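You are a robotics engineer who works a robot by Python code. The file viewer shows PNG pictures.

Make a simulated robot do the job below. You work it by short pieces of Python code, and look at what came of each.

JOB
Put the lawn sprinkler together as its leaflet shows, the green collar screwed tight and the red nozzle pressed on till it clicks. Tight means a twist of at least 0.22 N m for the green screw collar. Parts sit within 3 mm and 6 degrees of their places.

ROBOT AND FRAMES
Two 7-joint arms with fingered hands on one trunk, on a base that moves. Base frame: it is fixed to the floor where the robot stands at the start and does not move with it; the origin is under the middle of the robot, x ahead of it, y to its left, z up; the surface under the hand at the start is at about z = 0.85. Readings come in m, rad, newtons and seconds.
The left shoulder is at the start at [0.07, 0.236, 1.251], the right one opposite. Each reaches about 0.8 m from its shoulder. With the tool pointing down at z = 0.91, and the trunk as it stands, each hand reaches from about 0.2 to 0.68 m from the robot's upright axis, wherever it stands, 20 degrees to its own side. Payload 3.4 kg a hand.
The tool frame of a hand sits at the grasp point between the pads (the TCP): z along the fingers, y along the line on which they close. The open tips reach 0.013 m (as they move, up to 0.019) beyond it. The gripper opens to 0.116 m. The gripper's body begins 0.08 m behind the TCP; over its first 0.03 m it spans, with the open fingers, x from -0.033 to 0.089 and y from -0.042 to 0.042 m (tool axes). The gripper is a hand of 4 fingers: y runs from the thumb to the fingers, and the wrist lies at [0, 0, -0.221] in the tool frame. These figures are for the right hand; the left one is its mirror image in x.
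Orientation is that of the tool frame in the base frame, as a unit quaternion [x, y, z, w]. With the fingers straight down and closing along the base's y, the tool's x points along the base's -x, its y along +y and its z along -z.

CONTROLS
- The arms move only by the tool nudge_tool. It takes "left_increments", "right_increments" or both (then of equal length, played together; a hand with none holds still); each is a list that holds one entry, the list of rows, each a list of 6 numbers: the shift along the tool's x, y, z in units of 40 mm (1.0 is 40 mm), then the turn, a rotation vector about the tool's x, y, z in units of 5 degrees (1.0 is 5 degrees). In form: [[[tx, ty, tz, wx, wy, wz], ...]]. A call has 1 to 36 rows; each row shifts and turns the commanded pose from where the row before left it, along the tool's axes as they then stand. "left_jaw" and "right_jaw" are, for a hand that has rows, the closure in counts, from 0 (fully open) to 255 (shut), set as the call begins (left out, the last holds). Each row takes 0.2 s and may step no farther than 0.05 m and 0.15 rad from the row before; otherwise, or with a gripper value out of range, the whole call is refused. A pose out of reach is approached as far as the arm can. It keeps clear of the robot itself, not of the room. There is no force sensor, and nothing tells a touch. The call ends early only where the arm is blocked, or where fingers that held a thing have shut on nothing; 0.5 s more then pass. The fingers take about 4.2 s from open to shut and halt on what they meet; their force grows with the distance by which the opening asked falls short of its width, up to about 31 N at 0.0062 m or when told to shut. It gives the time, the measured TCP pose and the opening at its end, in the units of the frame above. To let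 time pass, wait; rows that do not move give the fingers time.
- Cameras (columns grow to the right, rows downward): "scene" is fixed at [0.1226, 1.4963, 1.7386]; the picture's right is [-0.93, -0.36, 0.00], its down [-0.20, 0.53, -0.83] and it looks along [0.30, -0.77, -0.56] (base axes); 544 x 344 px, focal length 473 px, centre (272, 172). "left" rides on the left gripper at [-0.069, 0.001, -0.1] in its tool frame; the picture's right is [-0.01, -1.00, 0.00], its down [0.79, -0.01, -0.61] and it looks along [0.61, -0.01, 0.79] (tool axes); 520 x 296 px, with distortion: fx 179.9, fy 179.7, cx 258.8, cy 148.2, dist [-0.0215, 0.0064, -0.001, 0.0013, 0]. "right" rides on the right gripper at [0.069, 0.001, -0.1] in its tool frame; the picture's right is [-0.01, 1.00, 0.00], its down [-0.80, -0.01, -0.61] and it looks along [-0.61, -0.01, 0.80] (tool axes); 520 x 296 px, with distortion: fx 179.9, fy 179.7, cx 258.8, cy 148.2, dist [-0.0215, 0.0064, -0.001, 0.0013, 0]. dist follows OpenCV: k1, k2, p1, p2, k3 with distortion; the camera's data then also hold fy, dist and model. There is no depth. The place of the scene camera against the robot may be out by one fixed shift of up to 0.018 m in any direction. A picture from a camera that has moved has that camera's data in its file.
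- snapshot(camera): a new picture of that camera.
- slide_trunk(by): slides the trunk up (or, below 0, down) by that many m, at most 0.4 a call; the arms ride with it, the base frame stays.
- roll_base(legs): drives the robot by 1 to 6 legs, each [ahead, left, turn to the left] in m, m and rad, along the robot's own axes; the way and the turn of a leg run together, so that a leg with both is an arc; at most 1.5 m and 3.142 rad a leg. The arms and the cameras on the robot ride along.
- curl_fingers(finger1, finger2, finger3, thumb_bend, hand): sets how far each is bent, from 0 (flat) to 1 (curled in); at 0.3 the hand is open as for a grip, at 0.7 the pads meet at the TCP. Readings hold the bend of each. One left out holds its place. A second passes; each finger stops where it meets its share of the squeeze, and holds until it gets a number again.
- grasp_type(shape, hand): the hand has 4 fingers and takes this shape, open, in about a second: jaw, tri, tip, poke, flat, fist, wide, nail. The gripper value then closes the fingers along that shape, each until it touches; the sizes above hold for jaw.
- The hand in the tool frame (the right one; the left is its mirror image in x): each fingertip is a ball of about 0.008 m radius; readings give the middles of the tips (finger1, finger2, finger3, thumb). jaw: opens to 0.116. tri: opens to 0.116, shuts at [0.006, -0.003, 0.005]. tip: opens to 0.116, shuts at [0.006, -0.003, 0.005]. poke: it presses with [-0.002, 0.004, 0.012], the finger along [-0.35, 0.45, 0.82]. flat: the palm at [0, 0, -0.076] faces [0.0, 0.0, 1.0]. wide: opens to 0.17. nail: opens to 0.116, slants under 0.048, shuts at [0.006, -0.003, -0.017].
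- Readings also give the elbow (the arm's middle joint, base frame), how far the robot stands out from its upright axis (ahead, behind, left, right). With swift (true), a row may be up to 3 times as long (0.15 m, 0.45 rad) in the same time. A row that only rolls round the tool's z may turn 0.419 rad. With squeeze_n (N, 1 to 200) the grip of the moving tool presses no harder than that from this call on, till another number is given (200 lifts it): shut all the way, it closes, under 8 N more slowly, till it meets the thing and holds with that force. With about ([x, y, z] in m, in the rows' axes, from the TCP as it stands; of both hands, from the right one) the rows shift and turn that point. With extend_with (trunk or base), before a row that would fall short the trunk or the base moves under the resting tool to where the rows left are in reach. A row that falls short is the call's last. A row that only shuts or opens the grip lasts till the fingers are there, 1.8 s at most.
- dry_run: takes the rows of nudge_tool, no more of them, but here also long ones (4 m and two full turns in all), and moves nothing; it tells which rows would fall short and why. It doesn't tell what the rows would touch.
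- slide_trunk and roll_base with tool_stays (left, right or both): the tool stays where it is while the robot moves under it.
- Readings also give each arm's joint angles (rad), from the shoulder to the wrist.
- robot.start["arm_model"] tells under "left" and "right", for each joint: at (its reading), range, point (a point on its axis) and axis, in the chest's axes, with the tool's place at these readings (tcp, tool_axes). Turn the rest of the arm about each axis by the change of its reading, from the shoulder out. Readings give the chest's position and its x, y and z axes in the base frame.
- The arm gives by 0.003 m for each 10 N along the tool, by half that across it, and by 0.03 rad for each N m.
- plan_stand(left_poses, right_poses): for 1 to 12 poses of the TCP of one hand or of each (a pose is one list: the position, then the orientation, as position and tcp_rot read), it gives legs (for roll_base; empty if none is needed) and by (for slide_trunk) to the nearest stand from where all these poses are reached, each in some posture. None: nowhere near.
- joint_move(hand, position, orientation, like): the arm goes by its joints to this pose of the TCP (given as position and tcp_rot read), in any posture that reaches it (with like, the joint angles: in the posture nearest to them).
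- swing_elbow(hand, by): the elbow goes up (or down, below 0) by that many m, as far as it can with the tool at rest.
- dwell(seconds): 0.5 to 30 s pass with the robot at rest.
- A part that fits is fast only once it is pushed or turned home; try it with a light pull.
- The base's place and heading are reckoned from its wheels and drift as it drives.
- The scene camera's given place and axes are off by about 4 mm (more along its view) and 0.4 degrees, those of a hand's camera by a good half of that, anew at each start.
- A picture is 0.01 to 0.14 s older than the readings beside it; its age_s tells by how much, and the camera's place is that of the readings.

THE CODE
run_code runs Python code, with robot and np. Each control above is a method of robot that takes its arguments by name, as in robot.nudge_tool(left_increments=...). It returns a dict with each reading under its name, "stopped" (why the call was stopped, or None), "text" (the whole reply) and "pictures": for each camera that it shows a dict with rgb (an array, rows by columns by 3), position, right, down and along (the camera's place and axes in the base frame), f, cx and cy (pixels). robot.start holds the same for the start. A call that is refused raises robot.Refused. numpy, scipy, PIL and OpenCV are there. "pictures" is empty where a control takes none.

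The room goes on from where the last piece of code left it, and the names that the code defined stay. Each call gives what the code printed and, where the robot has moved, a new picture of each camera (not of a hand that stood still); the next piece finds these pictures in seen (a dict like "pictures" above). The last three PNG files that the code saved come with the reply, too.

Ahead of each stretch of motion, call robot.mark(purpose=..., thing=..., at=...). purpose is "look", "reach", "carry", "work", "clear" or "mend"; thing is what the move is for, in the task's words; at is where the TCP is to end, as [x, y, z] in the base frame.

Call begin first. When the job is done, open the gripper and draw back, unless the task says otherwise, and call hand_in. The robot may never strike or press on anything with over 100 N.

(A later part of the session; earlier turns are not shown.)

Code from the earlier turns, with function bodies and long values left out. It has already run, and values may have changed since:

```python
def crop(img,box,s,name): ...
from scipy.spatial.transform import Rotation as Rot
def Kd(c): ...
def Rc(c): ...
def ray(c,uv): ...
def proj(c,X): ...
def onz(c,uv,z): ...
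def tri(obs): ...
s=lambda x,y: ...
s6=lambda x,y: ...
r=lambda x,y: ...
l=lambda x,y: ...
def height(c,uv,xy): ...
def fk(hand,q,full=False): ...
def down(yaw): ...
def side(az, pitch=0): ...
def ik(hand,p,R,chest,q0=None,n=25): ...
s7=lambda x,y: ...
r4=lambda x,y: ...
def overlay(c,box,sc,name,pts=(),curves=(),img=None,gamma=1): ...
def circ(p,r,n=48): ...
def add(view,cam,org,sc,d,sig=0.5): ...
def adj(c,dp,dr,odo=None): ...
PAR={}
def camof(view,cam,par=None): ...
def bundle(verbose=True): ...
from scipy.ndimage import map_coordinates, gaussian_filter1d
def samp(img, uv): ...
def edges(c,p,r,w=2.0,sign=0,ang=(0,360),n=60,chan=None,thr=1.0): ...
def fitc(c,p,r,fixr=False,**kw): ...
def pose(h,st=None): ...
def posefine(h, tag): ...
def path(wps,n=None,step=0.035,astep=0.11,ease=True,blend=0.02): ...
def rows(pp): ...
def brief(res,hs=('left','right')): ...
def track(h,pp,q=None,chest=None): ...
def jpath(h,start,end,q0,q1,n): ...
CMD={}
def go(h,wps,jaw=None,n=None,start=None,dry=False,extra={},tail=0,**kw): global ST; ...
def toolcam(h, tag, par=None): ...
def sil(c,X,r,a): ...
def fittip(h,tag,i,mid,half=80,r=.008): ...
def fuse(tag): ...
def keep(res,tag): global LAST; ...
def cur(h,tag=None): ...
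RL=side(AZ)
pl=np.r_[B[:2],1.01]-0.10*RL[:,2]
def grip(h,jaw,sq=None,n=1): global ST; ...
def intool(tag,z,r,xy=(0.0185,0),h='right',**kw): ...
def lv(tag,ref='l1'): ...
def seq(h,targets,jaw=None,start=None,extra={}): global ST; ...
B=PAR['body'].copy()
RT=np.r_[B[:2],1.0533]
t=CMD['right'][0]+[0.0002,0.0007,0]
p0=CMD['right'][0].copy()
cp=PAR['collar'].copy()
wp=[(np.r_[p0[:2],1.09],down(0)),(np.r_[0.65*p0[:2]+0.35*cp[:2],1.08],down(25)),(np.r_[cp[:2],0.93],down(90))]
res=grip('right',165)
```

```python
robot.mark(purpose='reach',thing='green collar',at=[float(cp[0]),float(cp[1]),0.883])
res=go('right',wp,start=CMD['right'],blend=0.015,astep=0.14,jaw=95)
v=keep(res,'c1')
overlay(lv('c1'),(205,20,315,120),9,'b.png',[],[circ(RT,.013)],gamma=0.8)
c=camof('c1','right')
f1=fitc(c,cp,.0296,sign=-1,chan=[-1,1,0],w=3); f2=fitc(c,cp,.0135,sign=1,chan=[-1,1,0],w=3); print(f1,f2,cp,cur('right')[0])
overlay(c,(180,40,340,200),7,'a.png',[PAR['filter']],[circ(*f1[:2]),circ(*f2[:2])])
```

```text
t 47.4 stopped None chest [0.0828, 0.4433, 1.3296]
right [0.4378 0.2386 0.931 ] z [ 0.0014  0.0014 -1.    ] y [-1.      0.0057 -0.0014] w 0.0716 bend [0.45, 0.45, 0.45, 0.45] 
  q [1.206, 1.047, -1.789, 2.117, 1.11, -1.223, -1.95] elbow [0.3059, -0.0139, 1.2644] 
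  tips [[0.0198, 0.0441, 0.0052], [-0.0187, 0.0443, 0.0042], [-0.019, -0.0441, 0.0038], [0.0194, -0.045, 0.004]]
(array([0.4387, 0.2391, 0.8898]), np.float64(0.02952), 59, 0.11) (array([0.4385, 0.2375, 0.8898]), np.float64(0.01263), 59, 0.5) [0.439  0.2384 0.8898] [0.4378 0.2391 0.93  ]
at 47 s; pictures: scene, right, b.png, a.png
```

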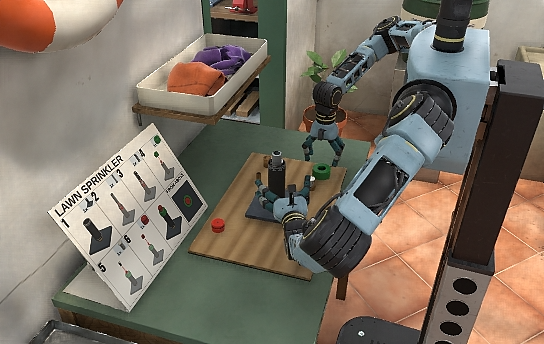

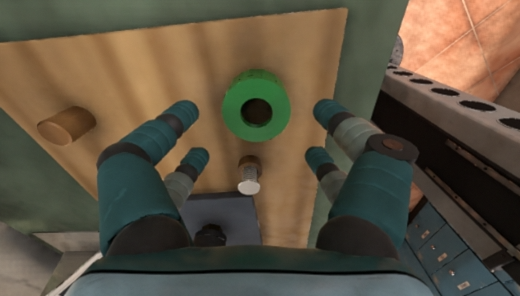

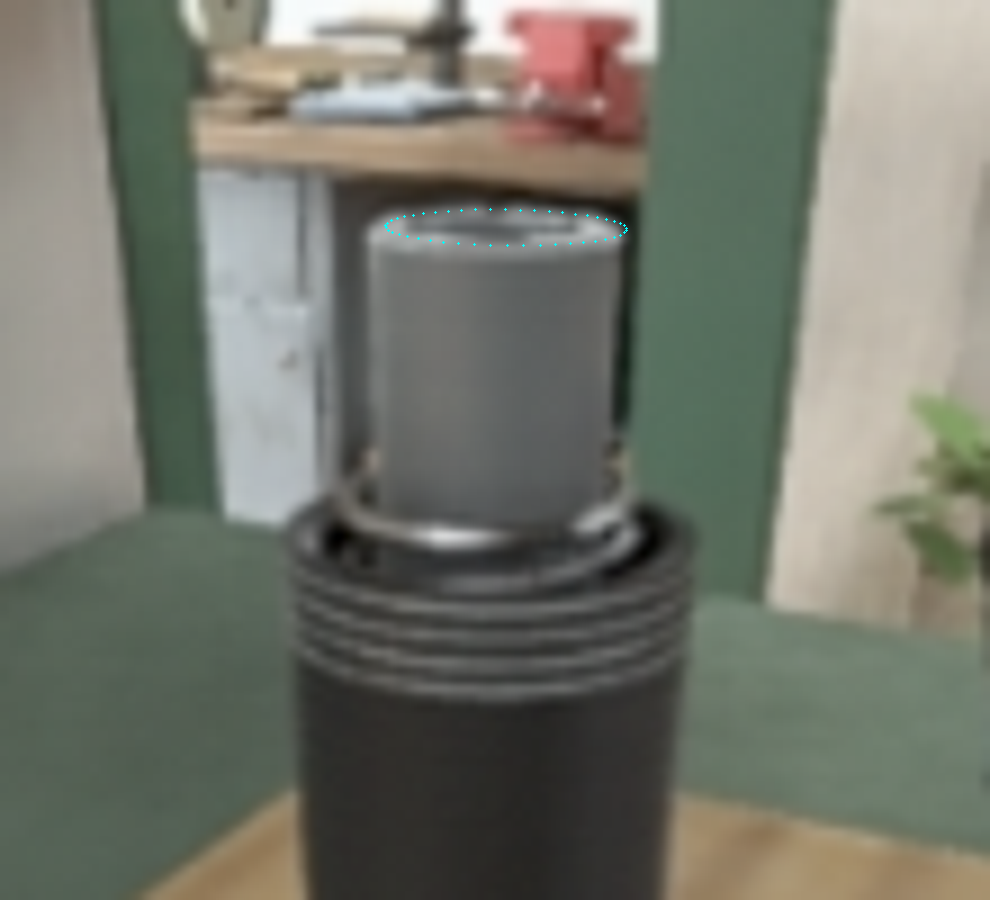

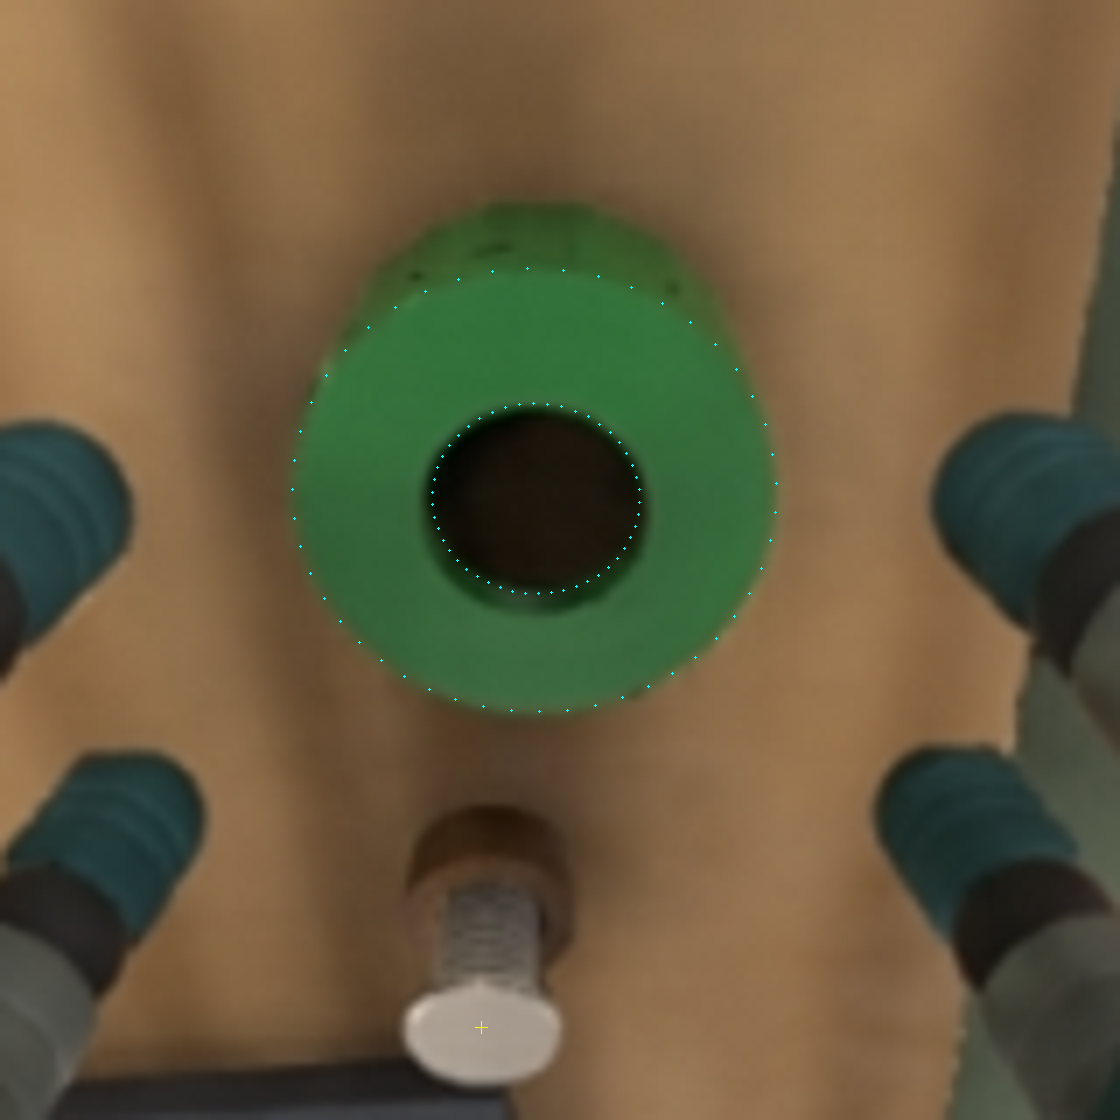

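```python
off=CMD['right'][0]-cur('right')[0]
g=np.r_[f1[0][:2]+off[:2],0.882]; print(g)
res=go('right',[(g,down(90))],start=CMD['right'],n=5)
res=grip('right',255,10)
v=keep(res,'c2')
f=intool('c2',-0.0065,.0296,xy=(0,0),sign=-1,chan=[-1,1,0],w=3); print(f)
overlay(toolcam('right','c2'),(170,50,350,210),6,'a.png',[],[circ(*f[:2]),circ(f[0],.014)])
crop(v['left']['rgb'],(290,60,390,170),9,'b.png')
```

```text
[0.4399 0.2384 0.882 ]
t 48.8 stopped None chest [0.0829, 0.4433, 1.3296]
right [0.4404 0.239  0.8818] z [ 0.0014  0.0014 -1.    ] y [-1.      0.0057 -0.0014] w 0.0716 bend [0.45, 0.45, 0.45, 0.45] 
  q [1.117, 0.974, -1.822, 1.988, 1.035, -1.131, -1.95] elbow [0.3151, -0.0007, 1.2454] 
  tips [[0.0198, 0.0441, 0.0052], [-0.0187, 0.0443, 0.0042], [-0.019, -0.0441, 0.0038], [0.0194, -0.045, 0.004]]
t 50.8 stopped None chest [0.0829, 0.4434, 1.3296]
right [0.4403 0.2391 0.8818] z [ 0.0014  0.0014 -1.    ] y [-1.      0.0057 -0.0014] w 0.0436 bend [0.55, 0.55, 0.56, 0.55] 
  q [1.117, 0.974, -1.822, 1.99, 1.033, -1.129, -1.95] elbow [0.314, -0.0036, 1.2479] 
  tips [[0.0181, 0.0296, 0.0058], [-0.0187, 0.0293, 0.0038], [-0.0192, -0.029, 0.0041], [0.0195, -0.0275, 0.0043]]
(array([-0.001 ,  0.0005, -0.0065]), np.float64(0.03018), 59, 0.11)
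at 51 s; pictures: scene, right, a.png, b.png
```

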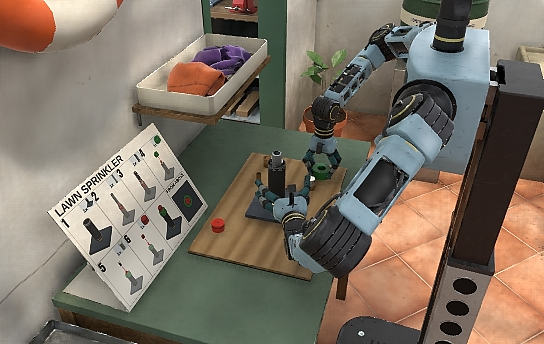

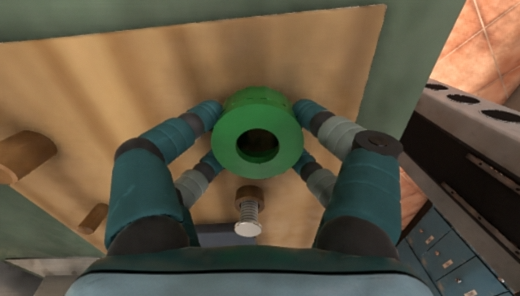

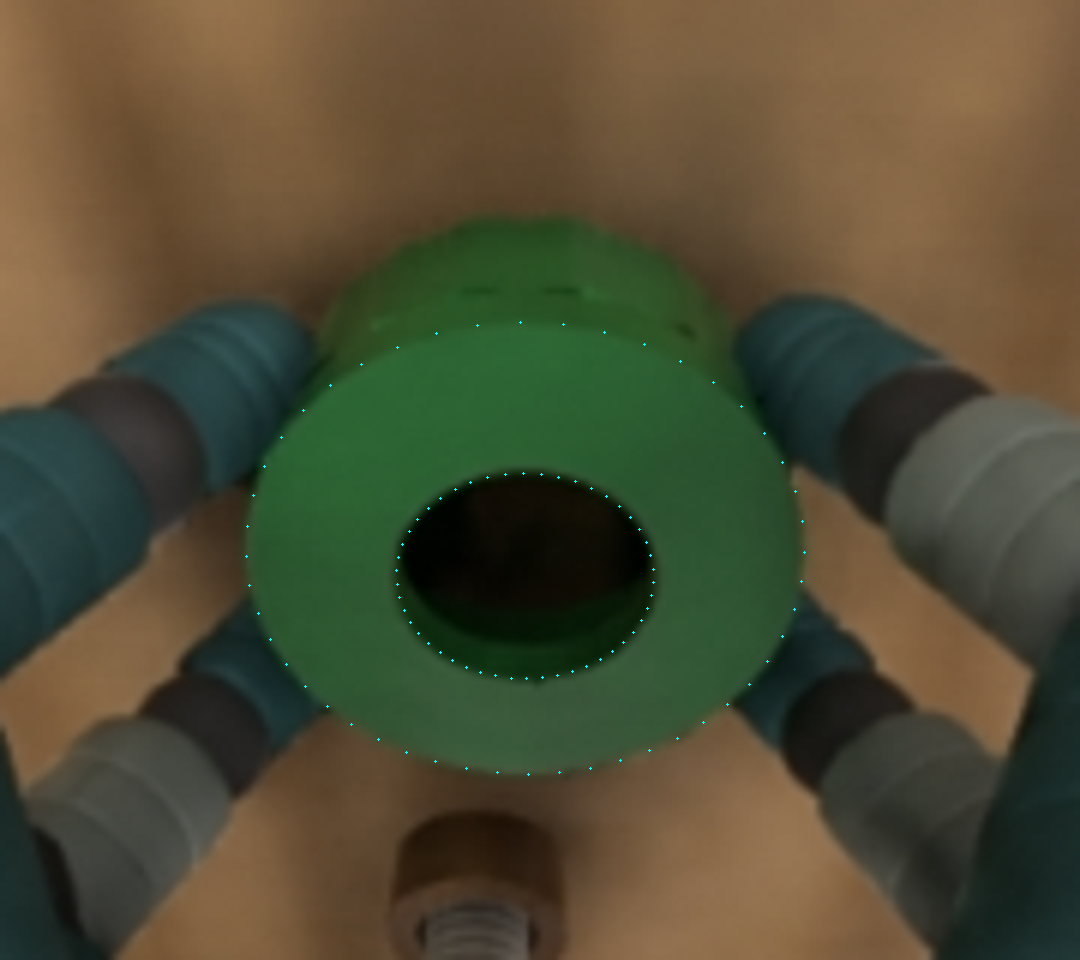

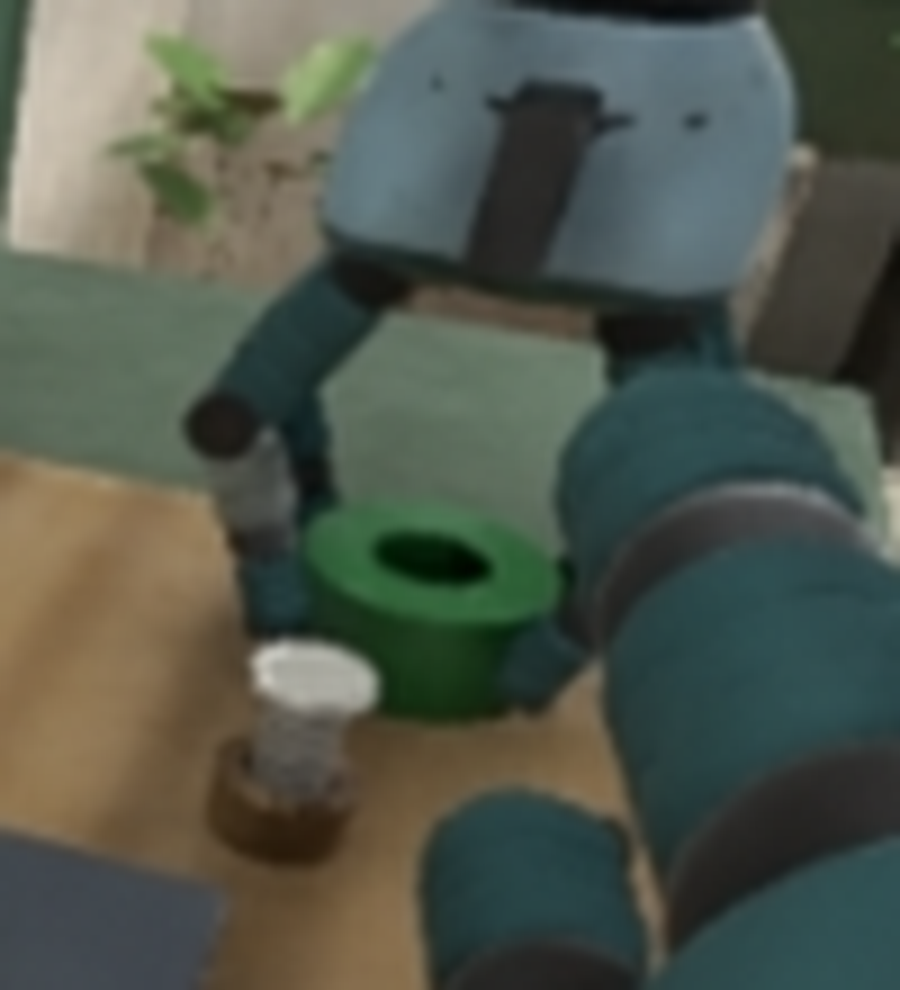

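```python
Y0=145; p0=CMD['right'][0]; t=np.array([0.5163,0.4499,1.058])
robot.mark(purpose='carry',thing='green collar',at=[0.516,0.45,1.026])
wp=[(p0+[0,0,0.06],down(98)),(np.r_[0.4*p0[:2]+0.6*t[:2],1.098],down(132)),(np.r_[t[:2],1.098],down(Y0)),(t,down(Y0))]
pp=path([CMD['right']]+wp,step=0.026,blend=0.02)
for p,R in pp: print(round(np.linalg.norm(p[:2]-t[:2]),3),round(p[2],3),end=' | ')
res=go('right',wp,start=CMD['right'],step=0.026,blend=0.02)
v=keep(res,'c3')
f=intool('c3',-0.008,.0297,xy=(0,0),sign=-1,chan=[-1,1,0],w=3); print(f)
p,R=cur('right'); print(p)
overlay(toolcam('right','c3'),(190,50,330,190),8,'a.png',[],[circ(f[0],.014),circ(np.r_[f[0][:2],p[2]-1.0533],.009),circ(np.r_[f[0][:2],p[2]-1.0533],.013),circ(np.r_[f[0][:2],p[2]-1.021],.025)],gamma=0.7)
overlay(lv('c3'),(205,0,315,110),10,'b.png',[],[circ(B,.025),circ(np.r_[B[:2],p[2]-.02],.0297)],gamma=0.8)
```

```text
0.225 0.882 | 0.225 0.892 | 0.225 0.914 | 0.222 0.938 | 0.21 0.959 | 0.193 0.979 | 0.176 0.998 | 0.16 1.017 | 0.143 1.037 | 0.126 1.056 | 0.109 1.075 | 0.092 1.092 | 0.069 1.098 | 0.043 1.098 | 0.018 1.098 | 0.002 1.088 | 0.0 1.068 | 0.0 1.058 | t 55.6 stopped None chest [0.0854, 0.4428, 1.3307]
right [0.5168 0.4488 1.0582] z [ 0.0076 -0.0024 -1.    ] y [-0.5826 -0.8127 -0.0024] w 0.0436 bend [0.55, 0.55, 0.56, 0.55] 
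  q [1.473, 0.305, -1.616, 1.656, 1.461, -1.501, -2.719] elbow [0.4237, 0.1561, 1.2995] 
  tips [[0.019, 0.0296, 0.0042], [-0.0187, 0.0293, 0.0038], [-0.0192, -0.029, 0.0041], [0.0193, -0.0289, 0.0038]]
(array([ 0.0002,  0.0004, -0.008 ]), np.float64(0.02951), 59, 0.13)
[0.5157 0.4494 1.0572]
at 56 s; pictures: scene, right, a.png, b.png
```

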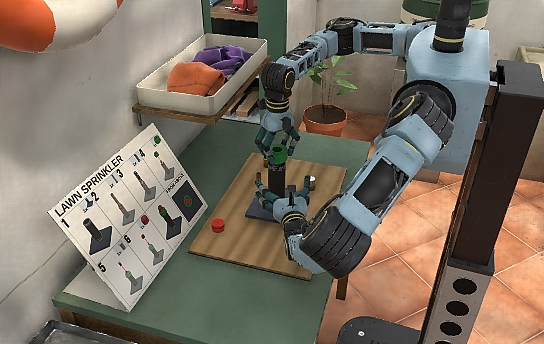

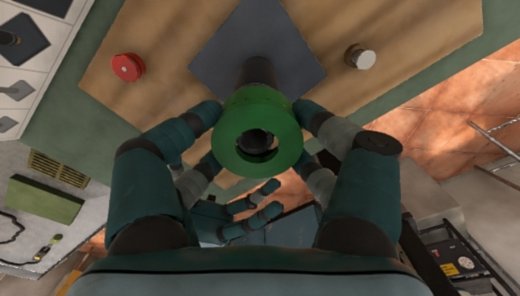

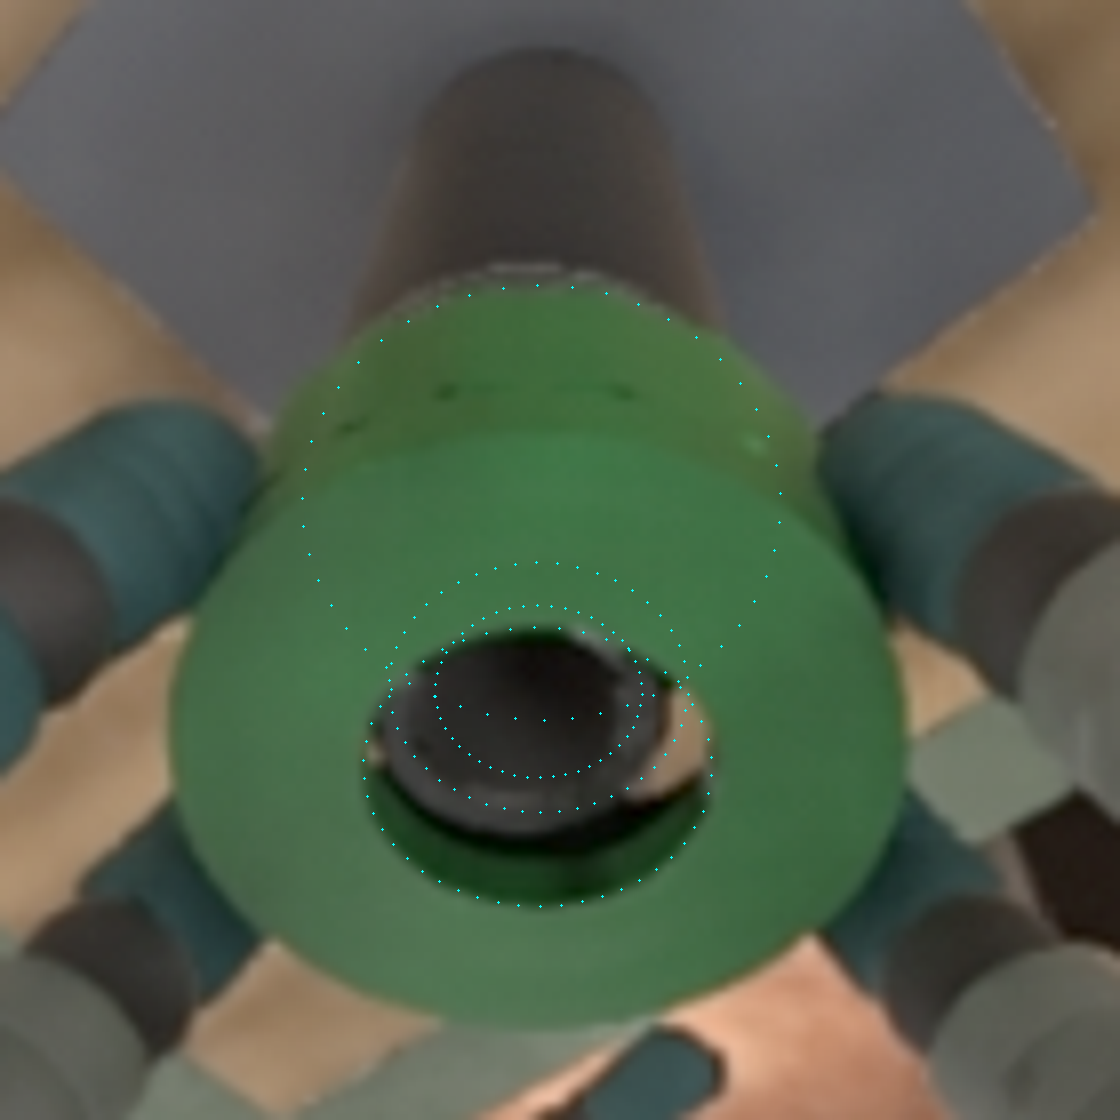

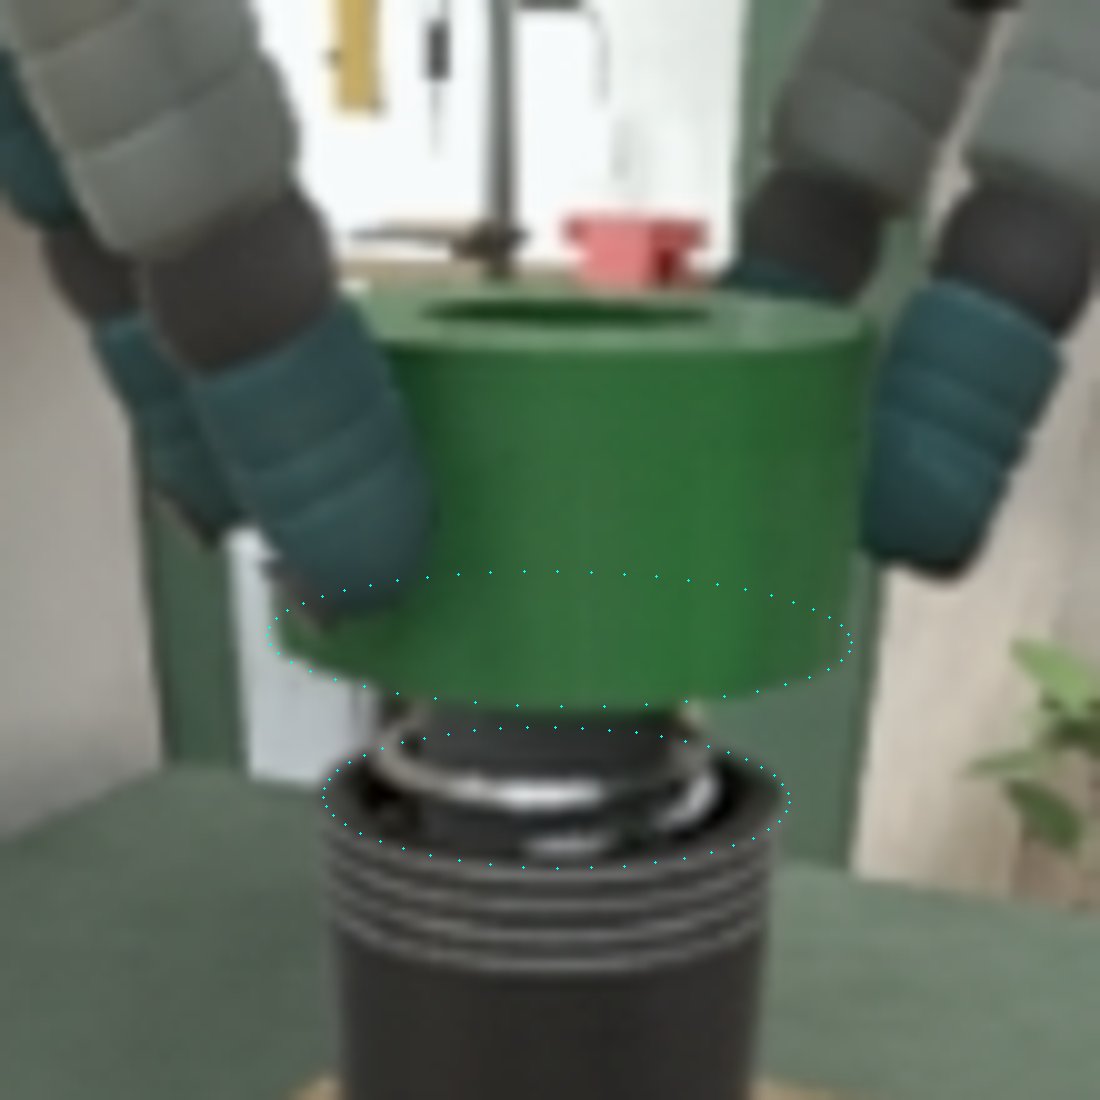

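```python
def silfit(c,p,r,zs,sides=(-1,1),w=3,chan=None,sign=0,axis=np.array([0,0,1.])):
    # lateral offsets (mm, toward the picture's right) of an upright cylinder's silhouette edges
    d=np.r_[p[:2]-c['position'][:2],0]; D=np.linalg.norm(d); d/=D; e=np.cross(d,axis); e*=np.sign(e@c['right']); out=[]
    for sgn in sides:
        nrm=sgn*e*np.sqrt(1-(r/D)**2)-d*r/D; vals=[]
        for z in zs:
            ss=np.arange(-w,w+.01,.05)*1e-3; X=np.r_[p[:2],z]+(r+ss)[:,None]*nrm
            G=np.gradient(samp(c['rgb'],proj(c,X)),axis=0); g=np.linalg.norm(G,axis=1) if chan is None else sign*(G@np.array(chan))
            vals.append(sgn*ss[gaussian_filter1d(g,6).argmax()]*1000)
        out.append(np.round(vals,1))
    return out
cl=lv('c3')
print('body L',silfit(cl,B,.0245,[.93,.95,.97,.99,1.0]))
print('collar L',silfit(cl,B,.0297,[1.039,1.041,1.043],chan=[-1,1,0],sign=-1))
print('hole L',height(cl,(205+56.8,31.5),B[:2]),proj(cl,np.r_[B[:2],1.065]))
tc=toolcam('right','c3')
print('body R',silfit(tc,f[0],.0245,[.06,.07,.08,.1,.12,.14]))
for z in (.003,.004): print('riser R',fitc(tc,[-.002,-.001,z],.013,fixr=True,ang=(100,260),w=2))
c=camof('c3','right')
overlay(c,(100,20,400,120),5,'a.png',[PAR[k] for k in('pl1','pl4','nozzle','filter')],[circ(np.r_[B[:2],.902],.0245)])
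overlay(tc,(225,115,290,175),16,'b.png',[],[circ([-.002,-.001,.004],.013),circ([-.002,-.001,.004],.009)],gamma=0.5)
```

```text
body L [array([-0.5, -0.6, -1.2,  0. ,  0.2]), array([-0.8, -0.5, -0.6, -0.9, -0.8])]
collar L [array([ 0.3, -0.4,  3. ]), array([1.6, 1.7, 2.1])]
hole L [0.5151 0.4494 1.0646] [[261.5125  31.003 ]]
body R [array([ 1.4, -0.6, -1.1,  0.6,  0.5,  0.6]), array([ 0.8, -1. , -3. , -3. , -2.4, -2.5])]
riser R (array([-0.0014, -0.0015,  0.003 ]), 0.013, 58, 0.1)
riser R (array([-0.0023, -0.0015,  0.004 ]), 0.013, 57, 0.1)
at 56 s; pictures: a.png, b.png
```

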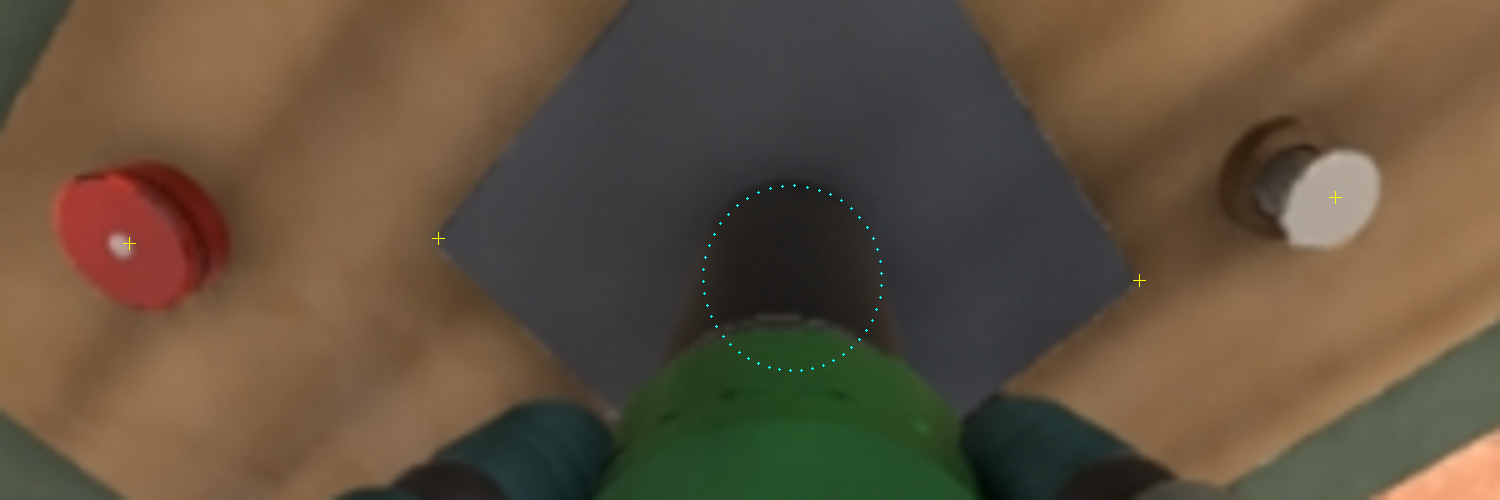

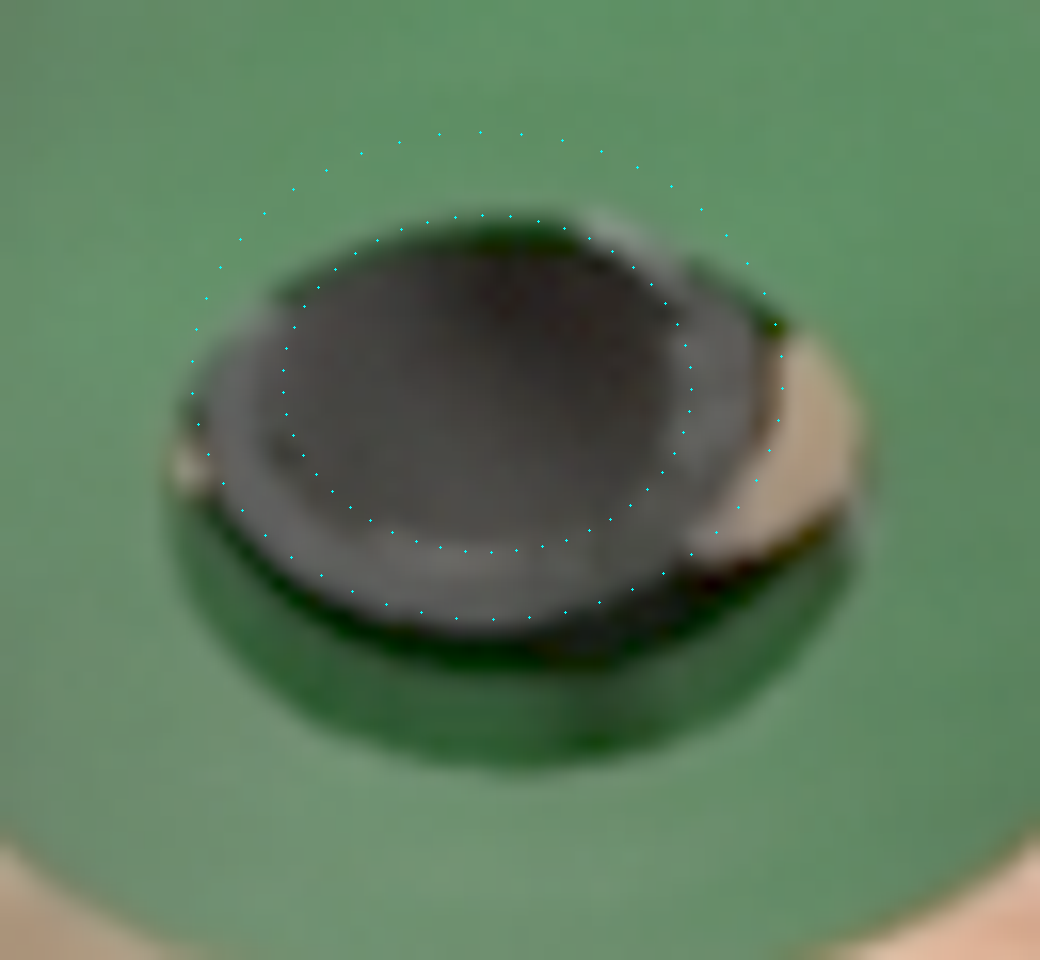

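```python
TILT=Rot.from_rotvec([0.0015,0.005,0]).as_matrix()
dn=lambda y:TILT@down(y)
p0,R0=CMD['right']; a=p0+R0@[-.0014,-.0016,0]; b=p0+R0@[-.0009,-.0013,0]
tg=[(a+[0,0,-.002]),(a+[0,0,-.005]),(a+[0,0,-.008]),(a+[0,0,-.011]),(b+[0,0,-.014]),(b+[0,0,-.017]),(b+[0,0,-.0195]),(b+[0,0,-.0215])]
res=seq('right',[(x,dn(Y0)) for x in tg])
def colstat(tag,show=True,ref='l1'):
    f=intool(tag,-0.008,.0295,xy=(0,0),sign=-1,chan=[-1,1,0],w=3); p,R=cur('right',tag); print('collar in tool',f,'tcp',p,'cmd',CMD['right'][0],'twist lag',Rot.from_matrix(R.T@CMD['right'][1]).as_rotvec())
    c=lv(tag,ref); d=np.r_[c['position'][:2]-B[:2],0]; d/=np.linalg.norm(d); e=np.array([-d[1],d[0],0]); zs=np.arange(.985,1.03,.00005); o=[]
    for an in np.radians([-40,-25,-10,0,10,25,40]):
        X=np.r_[B[:2],0]+.0297*(d*np.cos(an)+e*np.sin(an))+zs[:,None]*[0,0,1]
        I=samp(c['rgb'],proj(c,X)); g=gaussian_filter1d(np.gradient(I[:,1]-.5*I[:,0]-.5*I[:,2]),10); o.append(zs[g.argmax()])
    print('collar lower edge z',np.array(o))
    if show:
        overlay(toolcam('right',tag),(190,50,330,190),6,'a.png',[],[circ(f[0],.014)],gamma=0.7)
        overlay(c,(195,10,325,130),8,'b.png',gamma=0.8)
v=keep(res,'c4'); colstat('c4')
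```

```text
t 57.8 stopped None chest [0.0843, 0.4445, 1.3296]
right [0.5163 0.4505 1.0355] z [-0.0038  0.0012 -1.    ] y [-0.5842 -0.8116  0.0012] w 0.0434 bend [0.55, 0.55, 0.56, 0.55] 
  q [1.452, 0.293, -1.655, 1.627, 1.452, -1.456, -2.731] elbow [0.4254, 0.1596, 1.2973] 
  tips [[0.019, 0.0296, 0.0042], [-0.0187, 0.0293, 0.0038], [-0.0192, -0.029, 0.0041], [0.0186, -0.0281, 0.0039]]
collar in tool (array([ 0.0003,  0.0005, -0.008 ]), np.float64(0.02957), 55, 0.2) tcp [0.5161 0.4504 1.0353] cmd [0.5163 0.4515 1.0365] twist lag [-0.002  -0.0005 -0.012 ]
collar lower edge z [1.0167 1.0165 1.0165 1.0166 1.0167 1.0169 1.017 ]
at 58 s; pictures: scene, right, a.png, b.png
```

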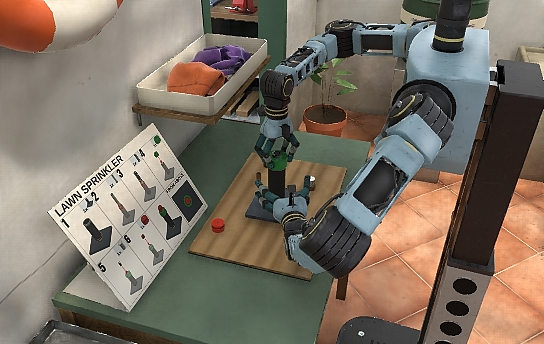

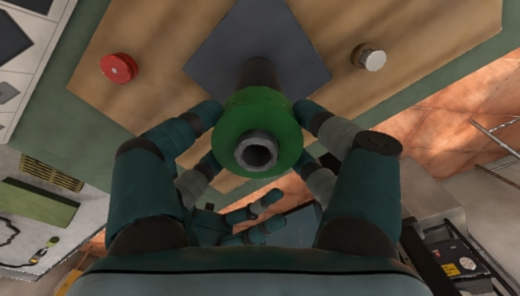

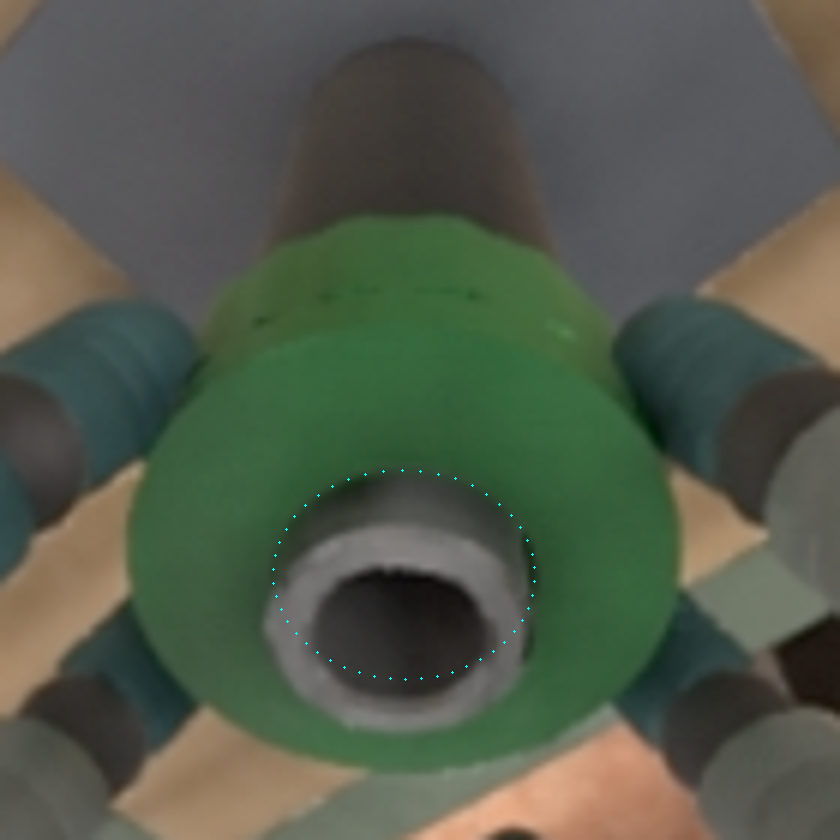

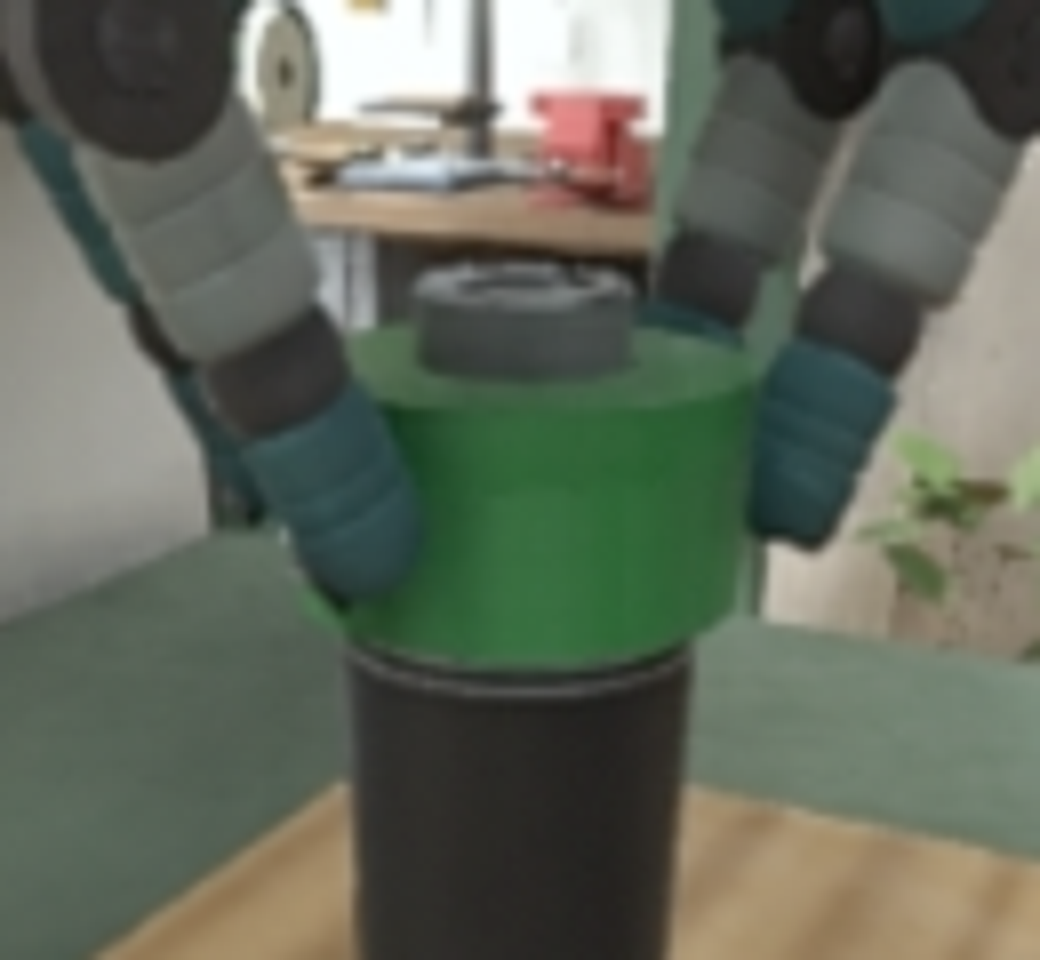

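```python
TILT=Rot.from_rotvec([0.0005,0.003,0]).as_matrix()
p0=CMD['right'][0]+[0,-0.0003,0]
res=seq('right',[(p0+[0,0,-d],dn(Y0)) for d in(.002,.0045,.0068,.0085)])
v=keep(res,'c5'); colstat('c5')
```

```text
t 59.3 stopped None chest [0.0821, 0.4442, 1.3315]
right [0.5169 0.4503 1.0347] z [ 0.0088  0.0014 -1.    ] y [-0.5842 -0.8116 -0.0063] w 0.0432 bend [0.55, 0.55, 0.56, 0.55] 
  q [1.45, 0.29, -1.658, 1.623, 1.44, -1.452, -2.728] elbow [0.4242, 0.1605, 1.296] 
  tips [[0.019, 0.0296, 0.0042], [-0.0195, 0.029, 0.0037], [-0.0192, -0.029, 0.0041], [0.0182, -0.028, 0.0041]]
collar in tool (array([-0.0008,  0.0004, -0.008 ]), np.float64(0.03007), 56, 0.18) tcp [0.5163 0.4506 1.0344] cmd [0.5163 0.4512 1.028 ] twist lag [-0.0078 -0.0086 -0.0132]
collar lower edge z [1.0166 1.0165 1.0164 1.0168 1.0165 1.0169 1.0173]
at 59 s; pictures: scene, left, a.png, b.png
```

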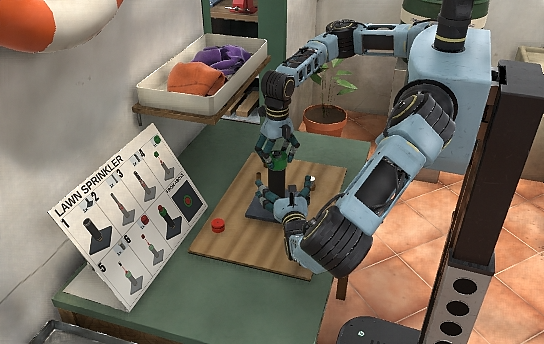

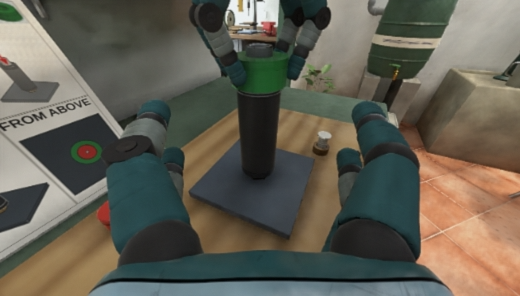

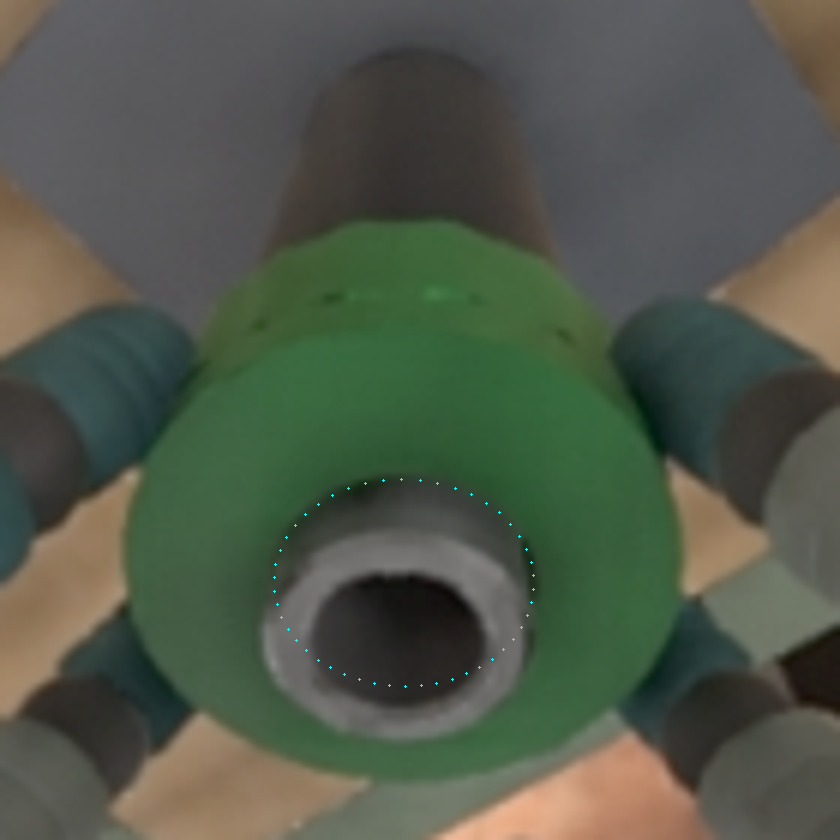

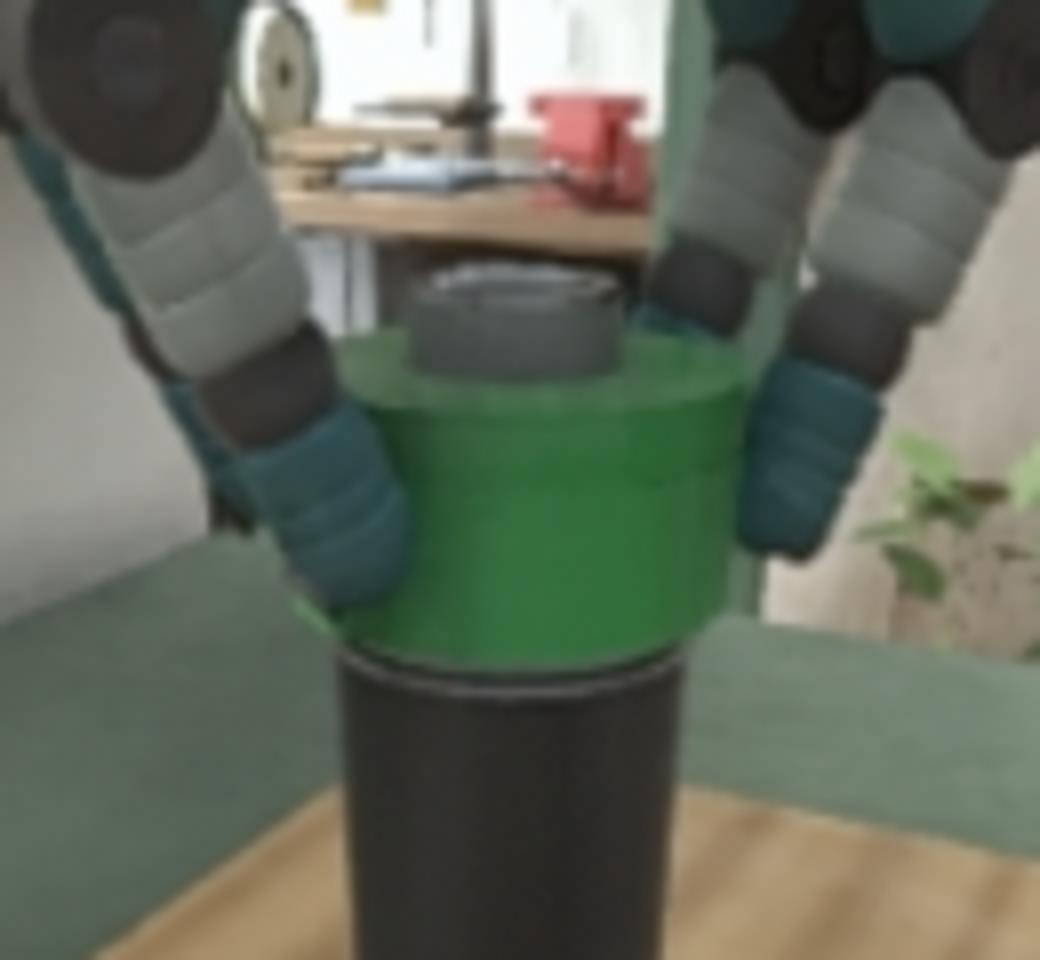

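```python
hp=np.r_[B[:2],0.952]-0.002*RL[:,2]
pL,RLc=cur('left','l1'); print(pL,pl)
L=path([(pL,RL),(hp,RL)],step=0.022); n=len(L)-1
pR=CMD['right'][0].copy(); pR[2]=1.0335
Rr=path([CMD['right'],(pR,dn(Y0))],n=3); Rr+=[Rr[-1]]*(n-3)
t=robot.dry_run(left_increments=[rows(L)],right_increments=[rows(Rr)])['text']; print(t)
if 'fall short' not in t:
    robot.mark(purpose='reach',thing='sprinkler body',at=[float(a) for a in hp])
    res=robot.nudge_tool(left_increments=[rows(L)],right_increments=[rows(Rr)],left_jaw=90); CMD['left']=L[-1]; CMD['right']=Rr[-1]
    brief(res); v=keep(res,'h1')
    print(silfit(camof('h1','left'),B,.0245,[.94,.96,.98,1.0],w=4))
```

```text
[0.4654 0.5366 1.0097] [0.4652 0.5368 1.01  ]
every row is in reach
left fingertips at the last pose, as now bent (base frame): [[0.574, 0.48, 0.971], [0.574, 0.48, 0.933], [0.459, 0.414, 0.933], [0.459, 0.414, 0.971]]
right fingertips at the last pose, as now bent (base frame): [[0.515, 0.415, 1.03], [0.484, 0.438, 1.029], [0.518, 0.485, 1.03], [0.547, 0.463, 1.03]]
t 61.5 stopped None chest [0.0845, 0.4434, 1.3298]
left [0.5143 0.45   0.9527] z [ 0.4986 -0.8668 -0.0024] y [ 0.8668  0.4986 -0.0014] w 0.0756 bend [0.45, 0.45, 0.45, 0.44] 
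  q [0.679, 0.719, -1.693, 1.538, -2.224, -0.653, -1.681] elbow [0.2846, 0.8427, 1.1562] 
  tips [[-0.0187, 0.045, 0.0054], [0.0193, 0.0454, 0.0055], [0.0189, -0.0448, 0.0051], [-0.0199, -0.0459, 0.0055]]
right [0.5163 0.4497 1.0372] z [ 0.0063  0.0001 -1.    ] y [-0.5862 -0.8101 -0.0038] w 0.0432 bend [0.55, 0.55, 0.56, 0.55] 
  q [1.452, 0.29, -1.656, 1.63, 1.44, -1.456, -2.723] elbow [0.4242, 0.1605, 1.296] 
  tips [[0.019, 0.0296, 0.0042], [-0.0192, 0.0301, 0.0038], [-0.0192, -0.029, 0.0041], [0.0177, -0.0293, 0.004]]
[array([-1.1, -1.2, -1.1, -1. ]), array([-1. , -1. , -1.1, -1. ])]
at 61 s; pictures: scene, left
```

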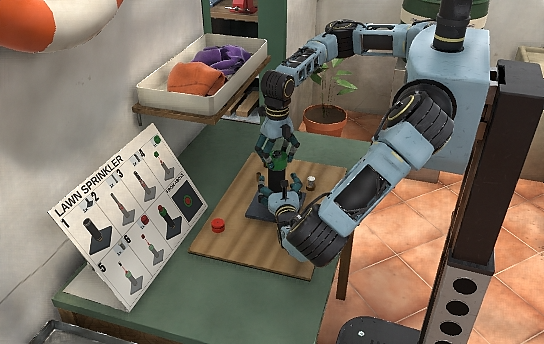

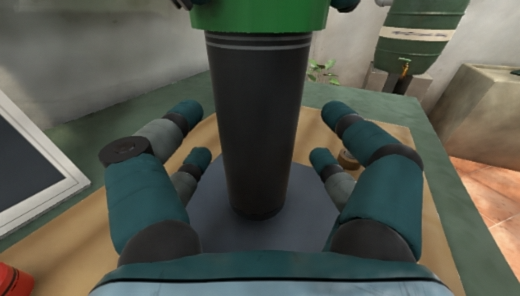

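```python
p,R=cur('left'); Bc=np.r_[B[:2],p[2]]+0.00105*R[:,1]; d=R.T@(Bc-p); print(d)
robot.mark(purpose='work',thing='sprinkler body',at=[float(a) for a in hp])
t=CMD['left'][0]+RL[:,1]*d[1]
res=seq('left',[(t,RL)]*6,jaw=255,extra=dict(squeeze_n=20))
v=keep(res,'h2')
print(silfit(camof('h2','left'),B,.0245,[.94,.98,1.0],w=4))
def gap(tag,show=False):
    # heights (mm, relative to the lowest thread ring) of the collar's lower edge and the rings, seen by the left camera
    c=camof(tag,'left'); d=np.r_[c['position'][:2]-B[:2],0]; d/=np.linalg.norm(d); e=np.array([-d[1],d[0],0]); zs=np.arange(.99,1.0215,.00002)
    prof=lambda r,f:np.mean([f(samp(c['rgb'],proj(c,np.r_[B[:2],0]+r*(d*np.cos(an)+e*np.sin(an))+zs[:,None]*[0,0,1]))) for an in np.radians(np.arange(-20,21,2))],0)
    g=gaussian_filter1d(np.gradient(prof(.0297,lambda I:I[:,1]-.5*I[:,0]-.5*I[:,2])),10); ze=zs[g.argmax()]
    from scipy.signal import find_peaks
    b=gaussian_filter1d(prof(.0247,lambda I:I[:,0]+I[:,2]),8); pk=find_peaks(b,prominence=8)[0]
    print('edge z %.4f row %.2f'%(ze,proj(c,np.r_[B[:2],ze]+.0297*d)[0,1]),'rings',zs[pk]); return ze
gap('h1');gap('h2')
overlay(camof('h2','left'),(150,0,370,190),5,'b.png',gamma=0.7)
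print(res['text'])
```

```text
[-0.      0.002   0.0012]
t 63.3 stopped None chest [0.0833, 0.4431, 1.3308]
left [0.5165 0.4491 0.9513] z [ 0.503  -0.8643 -0.0032] y [ 0.8643  0.503  -0.0002] w 0.0433 bend [0.56, 0.56, 0.55, 0.54] 
  q [0.682, 0.712, -1.693, 1.527, -2.225, -0.654, -1.676] elbow [0.2838, 0.8417, 1.1513] 
  tips [[-0.0188, 0.0283, 0.0045], [0.0193, 0.0285, 0.0045], [0.0188, -0.0293, 0.0052], [-0.0192, -0.0292, 0.0041]]
[array([-1.4, -0.4, -0.9]), array([-0.7, -0.7, -1.2])]
edge z 1.0170 row 32.79 rings [1.0117 1.0146]
edge z 1.0165 row 31.51 rings [1.0112 1.0141]
clock: 63.3
left_position: [0.5165, 0.4491, 0.9513]
left_tcp_rot: [0.353, 0.614, -0.352, 0.612]
left_width: 0.0433
left_shape: jaw
left_bend: [0.56, 0.56, 0.55, 0.54]
left_fingertips: [[-0.0188, 0.0283, 0.0045], [0.0193, 0.0285, 0.0045], [0.0188, -0.0293, 0.0052], [-0.0192, -0.0292, 0.0041]]
left_joint angles: [0.682, 0.712, -1.693, 1.527, -2.225, -0.654, -1.676]
left_elbow: [0.2838, 0.8417, 1.1513]
right_position: [0.5163, 0.4496, 1.0372]
right_tcp_rot: [0.951, -0.308, 0.003, -0.001]
right_width: 0.0432
right_shape: tri
right_bend: [0.55, 0.55, 0.56, 0.55]
right_fingertips: [[0.019, 0.0296, 0.0042], [-0.0193, 0.0287, 0.0037], [-0.0192, -0.029, 0.0041], [0.0177, -0.0293, 0.004]]
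right_joint angles: [1.452, 0.288, -1.656, 1.628, 1.44, -1.456, -2.723]
right_elbow: [0.4242, 0.1605, 1.296]
left joints allow a turn about the tool's z of: [1.571, -4.712]
trunk travel left (down, up): [-0.837, 0.103]
robot x, y, heading: [0.0785, 0.4455, 0.012]
stands out: [0.517, 0.263, 0.462, 0.345]
chest position: [0.0833, 0.4431, 1.3308]
chest axes: [[0.9999, 0.0127, -0.002], [-0.0127, 0.9999, 0.0001], [0.002, -0.0001, 1.0]]
at 63 s; pictures: scene, left, b.png
```

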